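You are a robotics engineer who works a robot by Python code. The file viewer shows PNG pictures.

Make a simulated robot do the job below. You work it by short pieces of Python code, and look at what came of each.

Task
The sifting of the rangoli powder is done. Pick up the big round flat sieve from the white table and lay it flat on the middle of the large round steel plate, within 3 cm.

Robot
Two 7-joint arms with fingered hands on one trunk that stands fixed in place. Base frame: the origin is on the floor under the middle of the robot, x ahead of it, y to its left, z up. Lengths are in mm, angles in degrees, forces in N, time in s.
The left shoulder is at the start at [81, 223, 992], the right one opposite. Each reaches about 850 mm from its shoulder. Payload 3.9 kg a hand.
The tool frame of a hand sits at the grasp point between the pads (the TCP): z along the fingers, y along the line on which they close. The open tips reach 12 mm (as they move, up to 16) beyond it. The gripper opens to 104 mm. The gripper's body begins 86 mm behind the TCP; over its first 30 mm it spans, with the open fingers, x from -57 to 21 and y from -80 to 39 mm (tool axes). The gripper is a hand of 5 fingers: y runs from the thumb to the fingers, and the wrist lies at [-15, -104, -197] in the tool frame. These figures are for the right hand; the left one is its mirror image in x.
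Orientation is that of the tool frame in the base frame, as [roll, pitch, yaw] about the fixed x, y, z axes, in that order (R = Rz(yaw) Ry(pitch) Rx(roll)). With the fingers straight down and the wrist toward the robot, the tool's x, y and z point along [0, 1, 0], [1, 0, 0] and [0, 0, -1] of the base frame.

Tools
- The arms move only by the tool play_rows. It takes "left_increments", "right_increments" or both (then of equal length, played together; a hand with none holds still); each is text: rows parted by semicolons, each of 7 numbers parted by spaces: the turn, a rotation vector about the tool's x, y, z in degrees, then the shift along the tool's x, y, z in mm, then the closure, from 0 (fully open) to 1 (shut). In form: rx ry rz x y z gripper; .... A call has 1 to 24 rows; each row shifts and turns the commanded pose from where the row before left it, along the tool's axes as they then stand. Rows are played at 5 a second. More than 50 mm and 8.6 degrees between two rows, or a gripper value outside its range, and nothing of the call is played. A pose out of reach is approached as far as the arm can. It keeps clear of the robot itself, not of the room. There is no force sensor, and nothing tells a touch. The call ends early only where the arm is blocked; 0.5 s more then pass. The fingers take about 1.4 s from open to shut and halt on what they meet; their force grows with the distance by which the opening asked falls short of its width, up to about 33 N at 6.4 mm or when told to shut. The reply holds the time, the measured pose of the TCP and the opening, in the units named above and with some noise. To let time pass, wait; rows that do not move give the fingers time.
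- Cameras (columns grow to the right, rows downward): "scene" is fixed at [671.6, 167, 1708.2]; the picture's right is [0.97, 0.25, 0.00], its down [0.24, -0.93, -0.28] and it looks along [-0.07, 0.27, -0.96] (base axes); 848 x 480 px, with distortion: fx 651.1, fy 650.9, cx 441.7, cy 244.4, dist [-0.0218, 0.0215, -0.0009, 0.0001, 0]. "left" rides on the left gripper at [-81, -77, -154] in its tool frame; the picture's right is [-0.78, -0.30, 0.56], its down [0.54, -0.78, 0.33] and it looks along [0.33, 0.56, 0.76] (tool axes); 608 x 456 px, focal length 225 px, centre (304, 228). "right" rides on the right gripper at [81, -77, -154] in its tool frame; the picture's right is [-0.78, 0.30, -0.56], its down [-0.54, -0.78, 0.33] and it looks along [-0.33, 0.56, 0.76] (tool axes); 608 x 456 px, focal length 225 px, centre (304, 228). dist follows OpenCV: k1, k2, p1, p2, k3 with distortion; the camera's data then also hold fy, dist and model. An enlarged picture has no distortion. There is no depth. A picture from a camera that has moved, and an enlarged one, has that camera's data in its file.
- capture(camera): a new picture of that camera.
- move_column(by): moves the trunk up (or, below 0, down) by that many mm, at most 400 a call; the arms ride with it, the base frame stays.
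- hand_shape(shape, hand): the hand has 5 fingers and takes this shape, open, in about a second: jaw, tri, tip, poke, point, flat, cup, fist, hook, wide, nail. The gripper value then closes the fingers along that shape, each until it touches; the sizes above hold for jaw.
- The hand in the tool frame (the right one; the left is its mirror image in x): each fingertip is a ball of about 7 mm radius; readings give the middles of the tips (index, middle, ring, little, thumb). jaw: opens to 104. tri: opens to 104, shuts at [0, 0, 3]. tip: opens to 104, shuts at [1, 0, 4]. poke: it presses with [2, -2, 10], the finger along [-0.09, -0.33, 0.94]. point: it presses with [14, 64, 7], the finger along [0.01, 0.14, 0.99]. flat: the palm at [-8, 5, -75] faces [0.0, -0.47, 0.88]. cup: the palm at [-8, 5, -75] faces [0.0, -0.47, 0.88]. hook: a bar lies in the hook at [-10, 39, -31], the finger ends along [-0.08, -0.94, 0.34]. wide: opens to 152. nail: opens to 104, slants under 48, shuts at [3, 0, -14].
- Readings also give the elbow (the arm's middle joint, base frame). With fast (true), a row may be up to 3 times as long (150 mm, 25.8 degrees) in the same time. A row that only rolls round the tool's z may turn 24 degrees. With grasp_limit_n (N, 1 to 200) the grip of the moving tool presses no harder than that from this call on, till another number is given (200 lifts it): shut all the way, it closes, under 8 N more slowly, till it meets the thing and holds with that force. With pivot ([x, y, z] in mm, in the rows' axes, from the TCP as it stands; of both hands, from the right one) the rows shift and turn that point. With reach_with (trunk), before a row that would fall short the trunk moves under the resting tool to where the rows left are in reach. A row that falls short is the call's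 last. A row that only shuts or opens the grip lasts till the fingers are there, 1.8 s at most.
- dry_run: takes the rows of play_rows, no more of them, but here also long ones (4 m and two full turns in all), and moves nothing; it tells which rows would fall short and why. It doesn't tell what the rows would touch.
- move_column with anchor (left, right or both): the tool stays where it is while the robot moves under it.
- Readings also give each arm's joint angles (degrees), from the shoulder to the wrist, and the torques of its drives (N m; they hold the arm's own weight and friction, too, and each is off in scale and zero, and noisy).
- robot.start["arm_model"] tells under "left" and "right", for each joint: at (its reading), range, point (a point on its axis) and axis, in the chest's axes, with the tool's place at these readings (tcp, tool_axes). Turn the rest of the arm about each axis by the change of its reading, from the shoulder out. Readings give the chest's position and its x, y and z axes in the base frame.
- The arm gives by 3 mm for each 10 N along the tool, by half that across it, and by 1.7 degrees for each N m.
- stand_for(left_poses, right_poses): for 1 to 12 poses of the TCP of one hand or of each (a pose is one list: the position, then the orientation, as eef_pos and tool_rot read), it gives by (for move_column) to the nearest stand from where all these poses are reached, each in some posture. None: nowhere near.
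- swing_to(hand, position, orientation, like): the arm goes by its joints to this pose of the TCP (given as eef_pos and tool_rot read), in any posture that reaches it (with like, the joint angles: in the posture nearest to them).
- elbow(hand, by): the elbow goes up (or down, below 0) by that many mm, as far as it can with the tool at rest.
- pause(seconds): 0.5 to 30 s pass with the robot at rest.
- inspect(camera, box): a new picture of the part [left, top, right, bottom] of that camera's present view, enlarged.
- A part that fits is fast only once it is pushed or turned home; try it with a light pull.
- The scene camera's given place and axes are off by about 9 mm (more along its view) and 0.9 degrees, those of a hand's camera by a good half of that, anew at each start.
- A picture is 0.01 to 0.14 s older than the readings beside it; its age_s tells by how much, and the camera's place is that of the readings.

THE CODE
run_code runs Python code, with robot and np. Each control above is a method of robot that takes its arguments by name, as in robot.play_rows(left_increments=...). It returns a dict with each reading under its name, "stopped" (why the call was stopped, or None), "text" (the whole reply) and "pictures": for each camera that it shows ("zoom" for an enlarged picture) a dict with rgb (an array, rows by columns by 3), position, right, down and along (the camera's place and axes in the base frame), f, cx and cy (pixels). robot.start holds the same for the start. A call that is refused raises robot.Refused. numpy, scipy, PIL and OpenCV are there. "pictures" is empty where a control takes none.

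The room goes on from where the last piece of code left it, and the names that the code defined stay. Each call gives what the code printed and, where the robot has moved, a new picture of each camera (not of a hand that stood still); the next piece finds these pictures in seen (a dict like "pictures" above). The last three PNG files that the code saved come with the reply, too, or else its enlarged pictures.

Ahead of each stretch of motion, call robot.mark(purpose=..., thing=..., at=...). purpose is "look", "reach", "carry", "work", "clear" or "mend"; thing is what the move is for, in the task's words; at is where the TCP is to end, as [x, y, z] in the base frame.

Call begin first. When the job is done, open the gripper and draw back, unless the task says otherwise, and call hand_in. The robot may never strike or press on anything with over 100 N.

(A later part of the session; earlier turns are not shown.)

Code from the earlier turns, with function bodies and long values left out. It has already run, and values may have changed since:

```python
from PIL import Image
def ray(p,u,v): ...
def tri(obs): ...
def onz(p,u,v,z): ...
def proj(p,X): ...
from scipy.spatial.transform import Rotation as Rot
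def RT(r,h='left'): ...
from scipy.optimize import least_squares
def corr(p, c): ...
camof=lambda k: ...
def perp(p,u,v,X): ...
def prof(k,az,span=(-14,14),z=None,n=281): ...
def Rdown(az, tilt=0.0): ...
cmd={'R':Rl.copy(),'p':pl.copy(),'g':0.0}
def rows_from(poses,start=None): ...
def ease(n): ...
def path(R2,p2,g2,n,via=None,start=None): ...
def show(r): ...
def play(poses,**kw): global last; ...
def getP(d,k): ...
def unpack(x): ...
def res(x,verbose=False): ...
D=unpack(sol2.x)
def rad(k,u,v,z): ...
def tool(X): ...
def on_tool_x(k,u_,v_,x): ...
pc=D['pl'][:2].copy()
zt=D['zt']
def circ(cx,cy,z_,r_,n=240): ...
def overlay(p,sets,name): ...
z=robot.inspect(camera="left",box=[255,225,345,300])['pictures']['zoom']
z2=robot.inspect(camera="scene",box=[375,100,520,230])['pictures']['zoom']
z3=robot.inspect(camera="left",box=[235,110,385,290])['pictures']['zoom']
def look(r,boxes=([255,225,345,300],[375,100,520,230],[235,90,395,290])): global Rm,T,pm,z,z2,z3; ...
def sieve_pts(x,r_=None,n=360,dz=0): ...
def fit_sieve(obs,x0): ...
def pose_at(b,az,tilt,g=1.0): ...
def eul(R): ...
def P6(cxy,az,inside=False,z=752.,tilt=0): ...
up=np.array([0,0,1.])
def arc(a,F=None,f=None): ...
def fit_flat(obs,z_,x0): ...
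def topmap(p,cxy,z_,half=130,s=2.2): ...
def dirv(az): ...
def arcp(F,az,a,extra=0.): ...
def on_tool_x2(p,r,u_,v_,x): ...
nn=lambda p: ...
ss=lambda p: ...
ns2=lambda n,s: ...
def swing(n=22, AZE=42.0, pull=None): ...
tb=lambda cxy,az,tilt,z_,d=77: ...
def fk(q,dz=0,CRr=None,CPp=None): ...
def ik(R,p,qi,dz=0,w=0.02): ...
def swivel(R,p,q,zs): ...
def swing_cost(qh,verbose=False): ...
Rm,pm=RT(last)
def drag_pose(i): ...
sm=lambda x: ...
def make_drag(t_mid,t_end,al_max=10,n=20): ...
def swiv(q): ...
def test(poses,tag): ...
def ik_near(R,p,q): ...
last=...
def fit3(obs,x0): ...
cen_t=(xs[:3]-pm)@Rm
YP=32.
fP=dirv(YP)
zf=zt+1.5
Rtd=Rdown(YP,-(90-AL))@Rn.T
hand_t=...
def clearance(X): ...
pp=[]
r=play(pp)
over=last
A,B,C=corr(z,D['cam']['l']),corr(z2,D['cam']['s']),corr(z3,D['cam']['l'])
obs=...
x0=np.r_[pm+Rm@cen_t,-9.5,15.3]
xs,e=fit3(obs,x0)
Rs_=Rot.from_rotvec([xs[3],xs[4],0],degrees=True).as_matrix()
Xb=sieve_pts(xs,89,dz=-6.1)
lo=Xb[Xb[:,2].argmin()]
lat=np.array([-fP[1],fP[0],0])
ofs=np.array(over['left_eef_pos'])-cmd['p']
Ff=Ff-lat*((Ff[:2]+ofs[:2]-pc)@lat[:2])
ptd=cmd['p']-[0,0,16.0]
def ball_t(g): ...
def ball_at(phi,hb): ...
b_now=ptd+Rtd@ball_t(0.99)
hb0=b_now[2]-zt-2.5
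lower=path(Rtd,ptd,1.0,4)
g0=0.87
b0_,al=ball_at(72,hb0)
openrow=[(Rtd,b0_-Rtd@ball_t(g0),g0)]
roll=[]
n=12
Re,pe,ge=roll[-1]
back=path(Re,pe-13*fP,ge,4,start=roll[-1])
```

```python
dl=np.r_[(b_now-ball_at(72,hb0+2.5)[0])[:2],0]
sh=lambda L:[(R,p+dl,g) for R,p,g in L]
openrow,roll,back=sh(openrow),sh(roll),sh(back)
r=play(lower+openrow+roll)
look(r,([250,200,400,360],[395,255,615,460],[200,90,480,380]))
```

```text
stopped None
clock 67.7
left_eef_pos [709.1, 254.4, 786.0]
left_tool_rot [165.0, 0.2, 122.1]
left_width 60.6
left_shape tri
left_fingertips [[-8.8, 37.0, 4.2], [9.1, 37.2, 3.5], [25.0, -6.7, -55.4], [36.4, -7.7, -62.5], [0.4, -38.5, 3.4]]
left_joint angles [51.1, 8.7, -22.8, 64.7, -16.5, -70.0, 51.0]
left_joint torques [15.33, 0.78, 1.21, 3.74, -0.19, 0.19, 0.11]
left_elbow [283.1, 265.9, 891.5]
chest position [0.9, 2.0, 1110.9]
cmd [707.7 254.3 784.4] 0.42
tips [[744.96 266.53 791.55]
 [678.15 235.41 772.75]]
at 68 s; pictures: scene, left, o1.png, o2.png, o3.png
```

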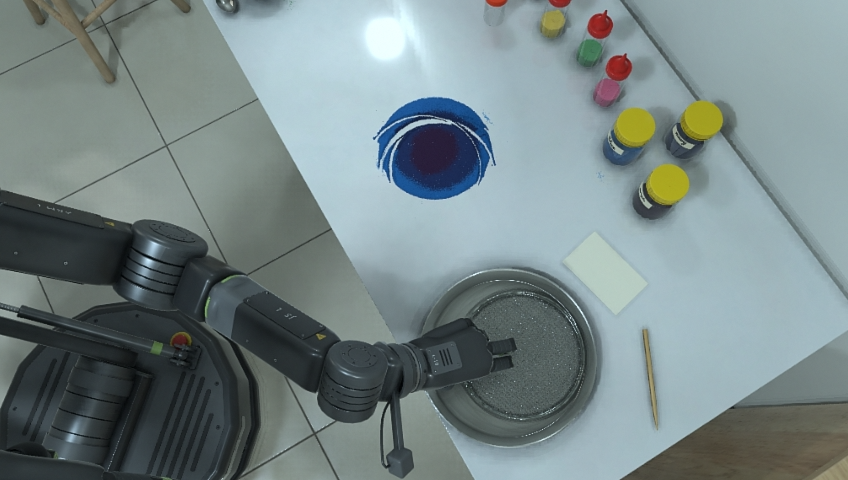

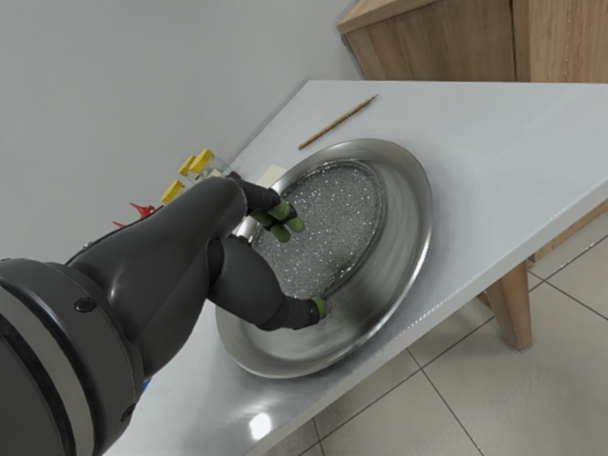

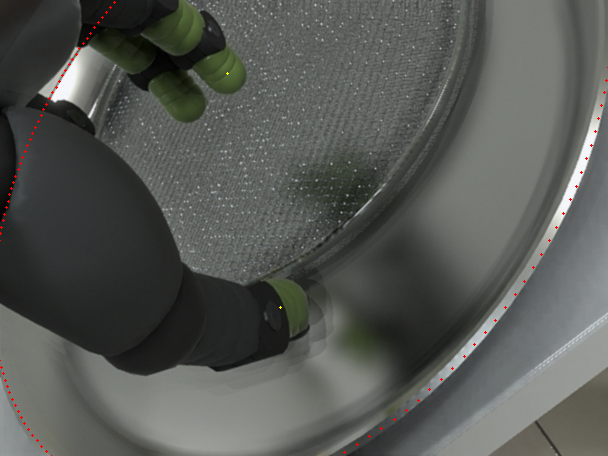

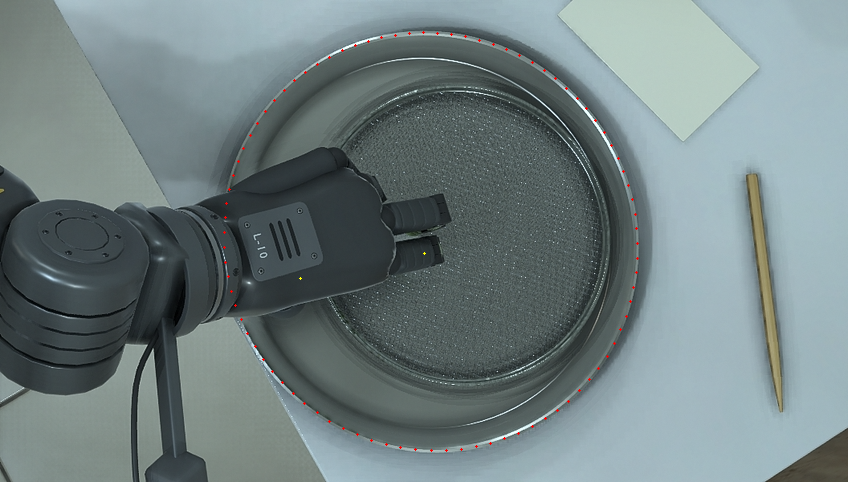

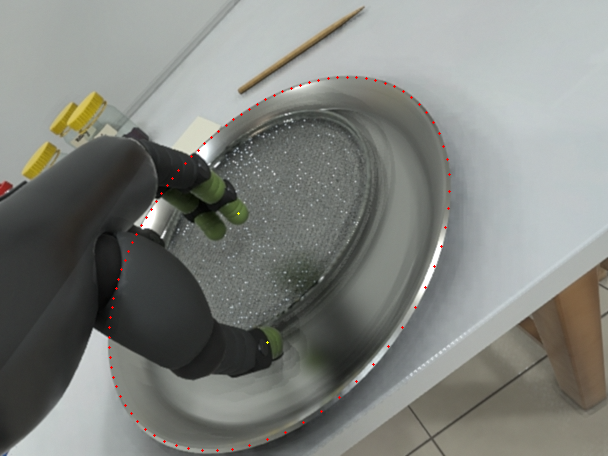

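```python
zs=robot.inspect(camera="scene",box=[450,275,600,430])['pictures']['zoom']
zl=robot.inspect(camera="left",box=[240,140,410,320])['pictures']['zoom']
zr=robot.inspect(camera="right",box=[120,95,250,200])['pictures']['zoom']
def br(p,k=1.6): 
    q=dict(p);q['rgb']=np.clip((p['rgb'].astype(float)-30)*k,0,255).astype(np.uint8);return q
for i,(p,cam) in enumerate([(zs,'s'),(zl,'l'),(zr,'r')]):
    Image.fromarray(br(p)['rgb']).save('o%d.png'%(i+1))
```

```text
at 68 s; pictures: o1.png, o2.png, o3.png
```

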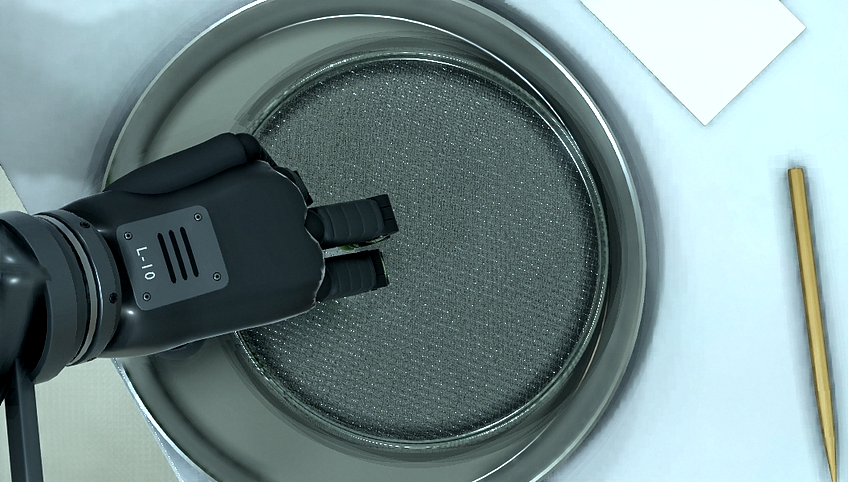

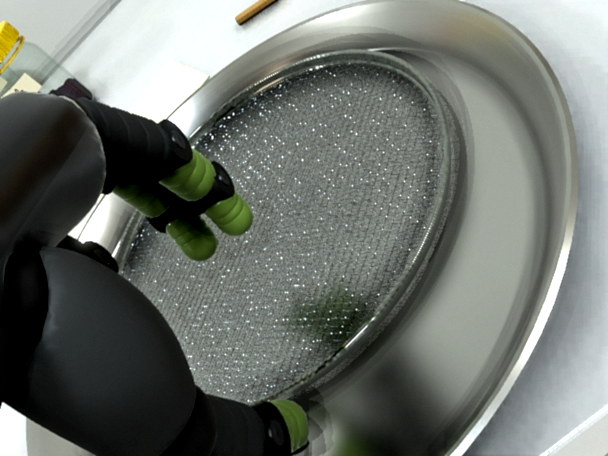

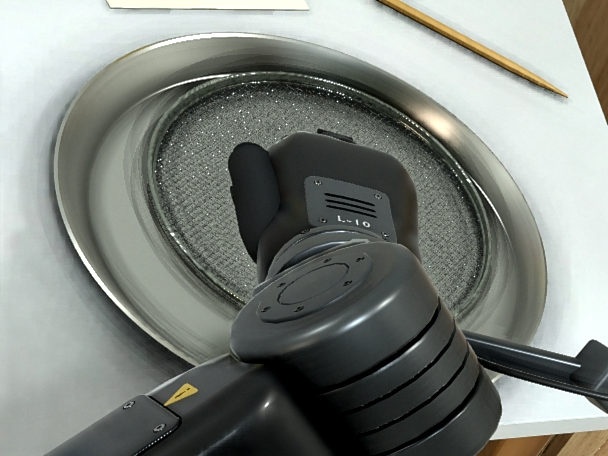

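```python
A,B,C=corr(zl,D['cam']['l']),corr(zs,D['cam']['s']),corr(zr,D['cam']['r'])
obs=[(B,410,54),(B,605,250),(B,415,444),(B,300,80),(B,545,105),(B,555,385),(B,290,400),(B,238,335),(A,350,52),(A,448,150),(A,230,103),(A,385,305),(A,310,378),(A,128,240),(C,270,73),(C,153,160),(C,185,250),(C,420,133),(C,487,250)]
xs,e=fit3(obs,np.r_[pc+18*fP[:2],767,0.1,0.1]);print(xs,e)
print('offset',xs[:2]-pc,np.linalg.norm(xs[:2]-pc),'along',(xs[:2]-pc)@fP[:2],'lat',(xs[:2]-pc)@lat[:2])
X=sieve_pts(xs,n=90)
overlay(br(B),[(X,(255,0,0)),(circ(*D['pl'],n=90),(0,255,0))],'o1.png');overlay(br(A),[(X,(255,0,0))],'o2.png');overlay(br(C),[(X,(255,0,0)),(circ(*D['pl'],n=90),(0,255,0))],'o3.png')
```

```text
[764.97 287.48 767.65  -0.73  -0.08] [ 0.27 -0.1   0.54 -1.74 -2.56  0.06 -0.46 -0.33 -0.83 -0.23 -1.12  0.36
 -0.08  0.52  0.28  3.    0.23  3.32  1.  ]
offset [18.21  7.6 ] 19.73434211921134 along 19.472605772655882 lat -3.2034174409226845
at 68 s; pictures: o1.png, o2.png, o3.png
```

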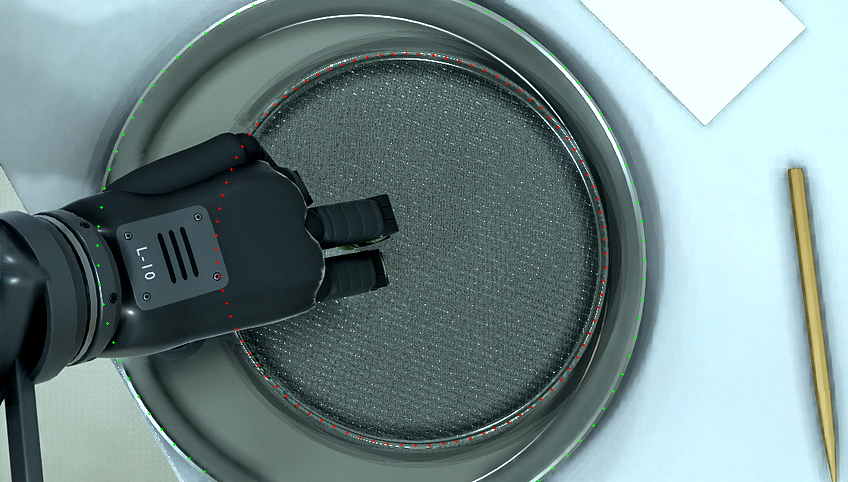

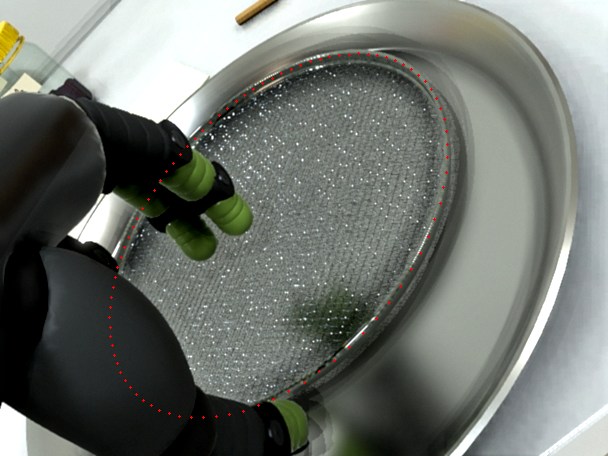

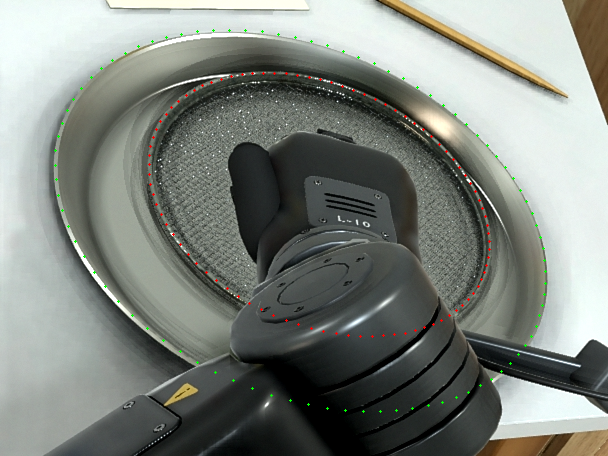

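```python
endp=cmd['p']-95*fP+[0,0,130]
robot.mark(purpose="clear",thing="big round flat sieve",at=[float(t) for t in endp])
pp=path(cmd['R'],endp,0.42,11,via=[cmd['p']-3*fP+[0,0,60],cmd['p']-20*fP+[0,0,120]])
gs=[0.42,0.42,0.42,0.42,0.33,0.24,0.15,0.07,0,0,0]
pp=[(R,p,g) for (R,p,_),g in zip(pp,gs)]
for R,p,g in pp[:6]: print(round(clearance((hand_t[:5]+[0,ball_t(g)[1]+9.5,0])@R.T+p+ofs),1),end=' ')
t=robot.dry_run(left_increments=rows_from(pp))['text'];print(t[:80])
if t.startswith('every'):
    r=play(pp)
    zs=robot.inspect(camera="scene",box=[405,255,615,460])['pictures']['zoom']
    zl=robot.inspect(camera="left",box=[240,100,440,300])['pictures']['zoom']
    zp=robot.inspect(camera="scene",box=[350,0,750,240])['pictures']['zoom']
```

```text
15.6 27.1 37.9 50.0 64.2 80.8 every row is in reach
left fingertips at the last pose, as now bent (base frame)
stopped None
clock 70.3
left_eef_pos [629.2, 205.6, 914.3]
left_tool_rot [165.0, 0.1, 122.1]
left_width 98.7
left_shape tri
left_fingertips [[-9.7, 58.4, 3.5], [8.9, 58.8, 2.9], [25.0, -6.7, -55.4], [36.4, -7.7, -62.5], [0.3, -58.9, 1.8]]
left_joint angles [53.5, 11.5, -28.7, 93.7, -11.5, -100.2, 48.3]
left_joint torques [16.03, 0.79, 2.86, 4.23, -0.7, 0.6, 0.17]
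left_elbow [294.9, 281.4, 899.5]
chest position [1.0, 2.0, 1111.0]
cmd [627.1 204.  914.4] 0
at 70 s; pictures: scene, left, 228_zoom.png, 229_zoom.png, 230_zoom.png
```

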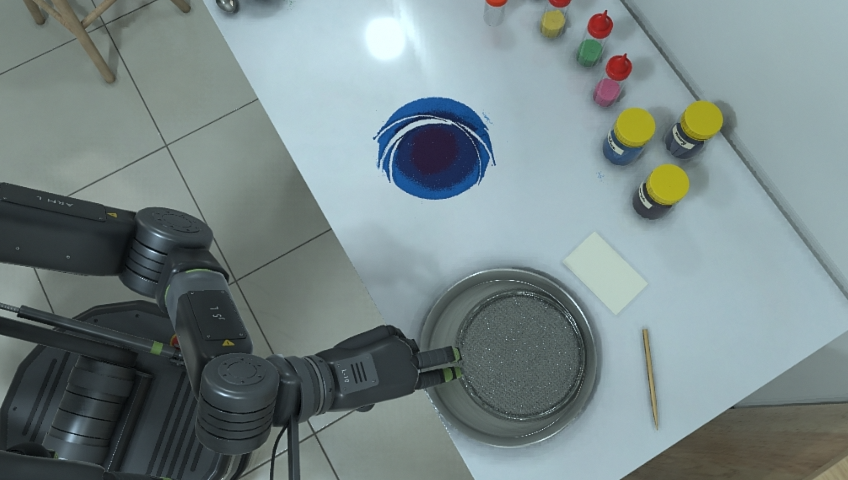

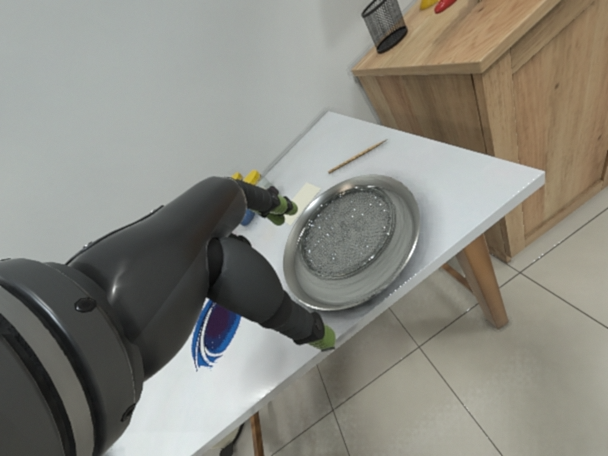

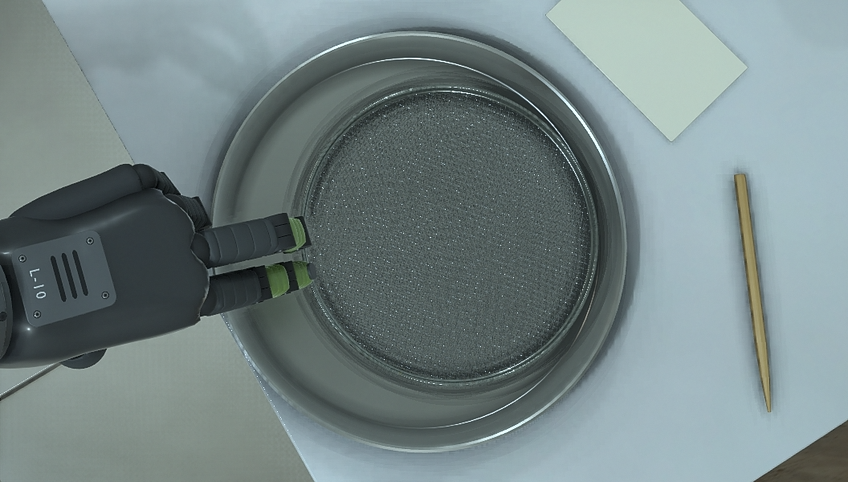

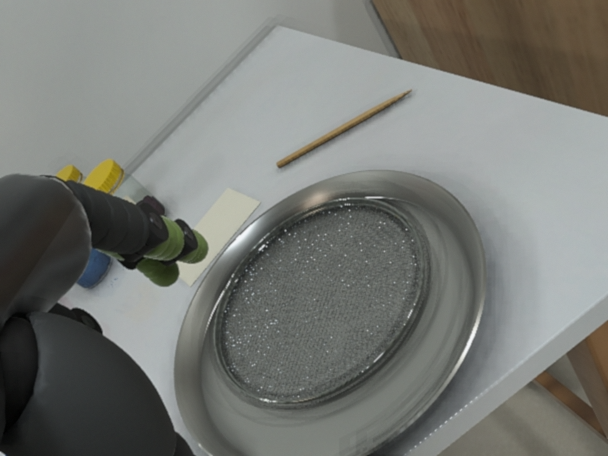

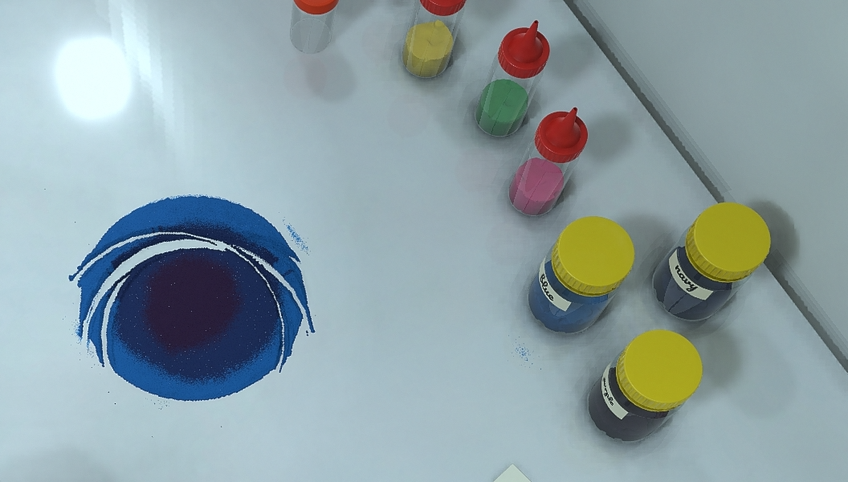

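```python
A,B=corr(zl,D['cam']['l']),corr(zs,D['cam']['s'])
obs=[(B,440,89),(B,596,240),(B,450,382),(B,308,205),(B,350,124),(B,552,132),(B,555,338),(B,345,335),(A,365,201),(A,422,265),(A,218,335),(A,280,404),(A,265,243),(A,375,363)]
xs,e=fit3(obs,np.r_[pc+18*fP[:2],767,0.1,0.1]);print(xs,e)
pobs=[(B,410,33),(B,625,245),(B,430,450),(B,570,103),(B,250,118),(B,270,385)]
s=least_squares(lambda x:[np.linalg.norm(onz(p,a,b,D['pl'][2])[:2]-x)-D['pl'][3] for p,a,b in pobs],pc)
print('plate',s.x,'moved',np.linalg.norm(s.x-pc),'sieve offset',np.linalg.norm(xs[:2]-s.x),'tilt',np.hypot(xs[3],xs[4]))
```

```text
[765.14 288.7  766.    -1.38   0.04] [ 1.73 -0.18 -0.47  2.08  1.08 -0.18  0.69 -0.58  0.43  1.56 -1.01 -1.1
  0.08  0.04]
plate [746.75 279.51] moved 0.36724349764989117 sieve offset 20.560072436138693 tilt 1.380787086405502
at 70 s; pictures: none, as the robot has not moved
```

Request:
hand_in()

```text
Handed in.
```

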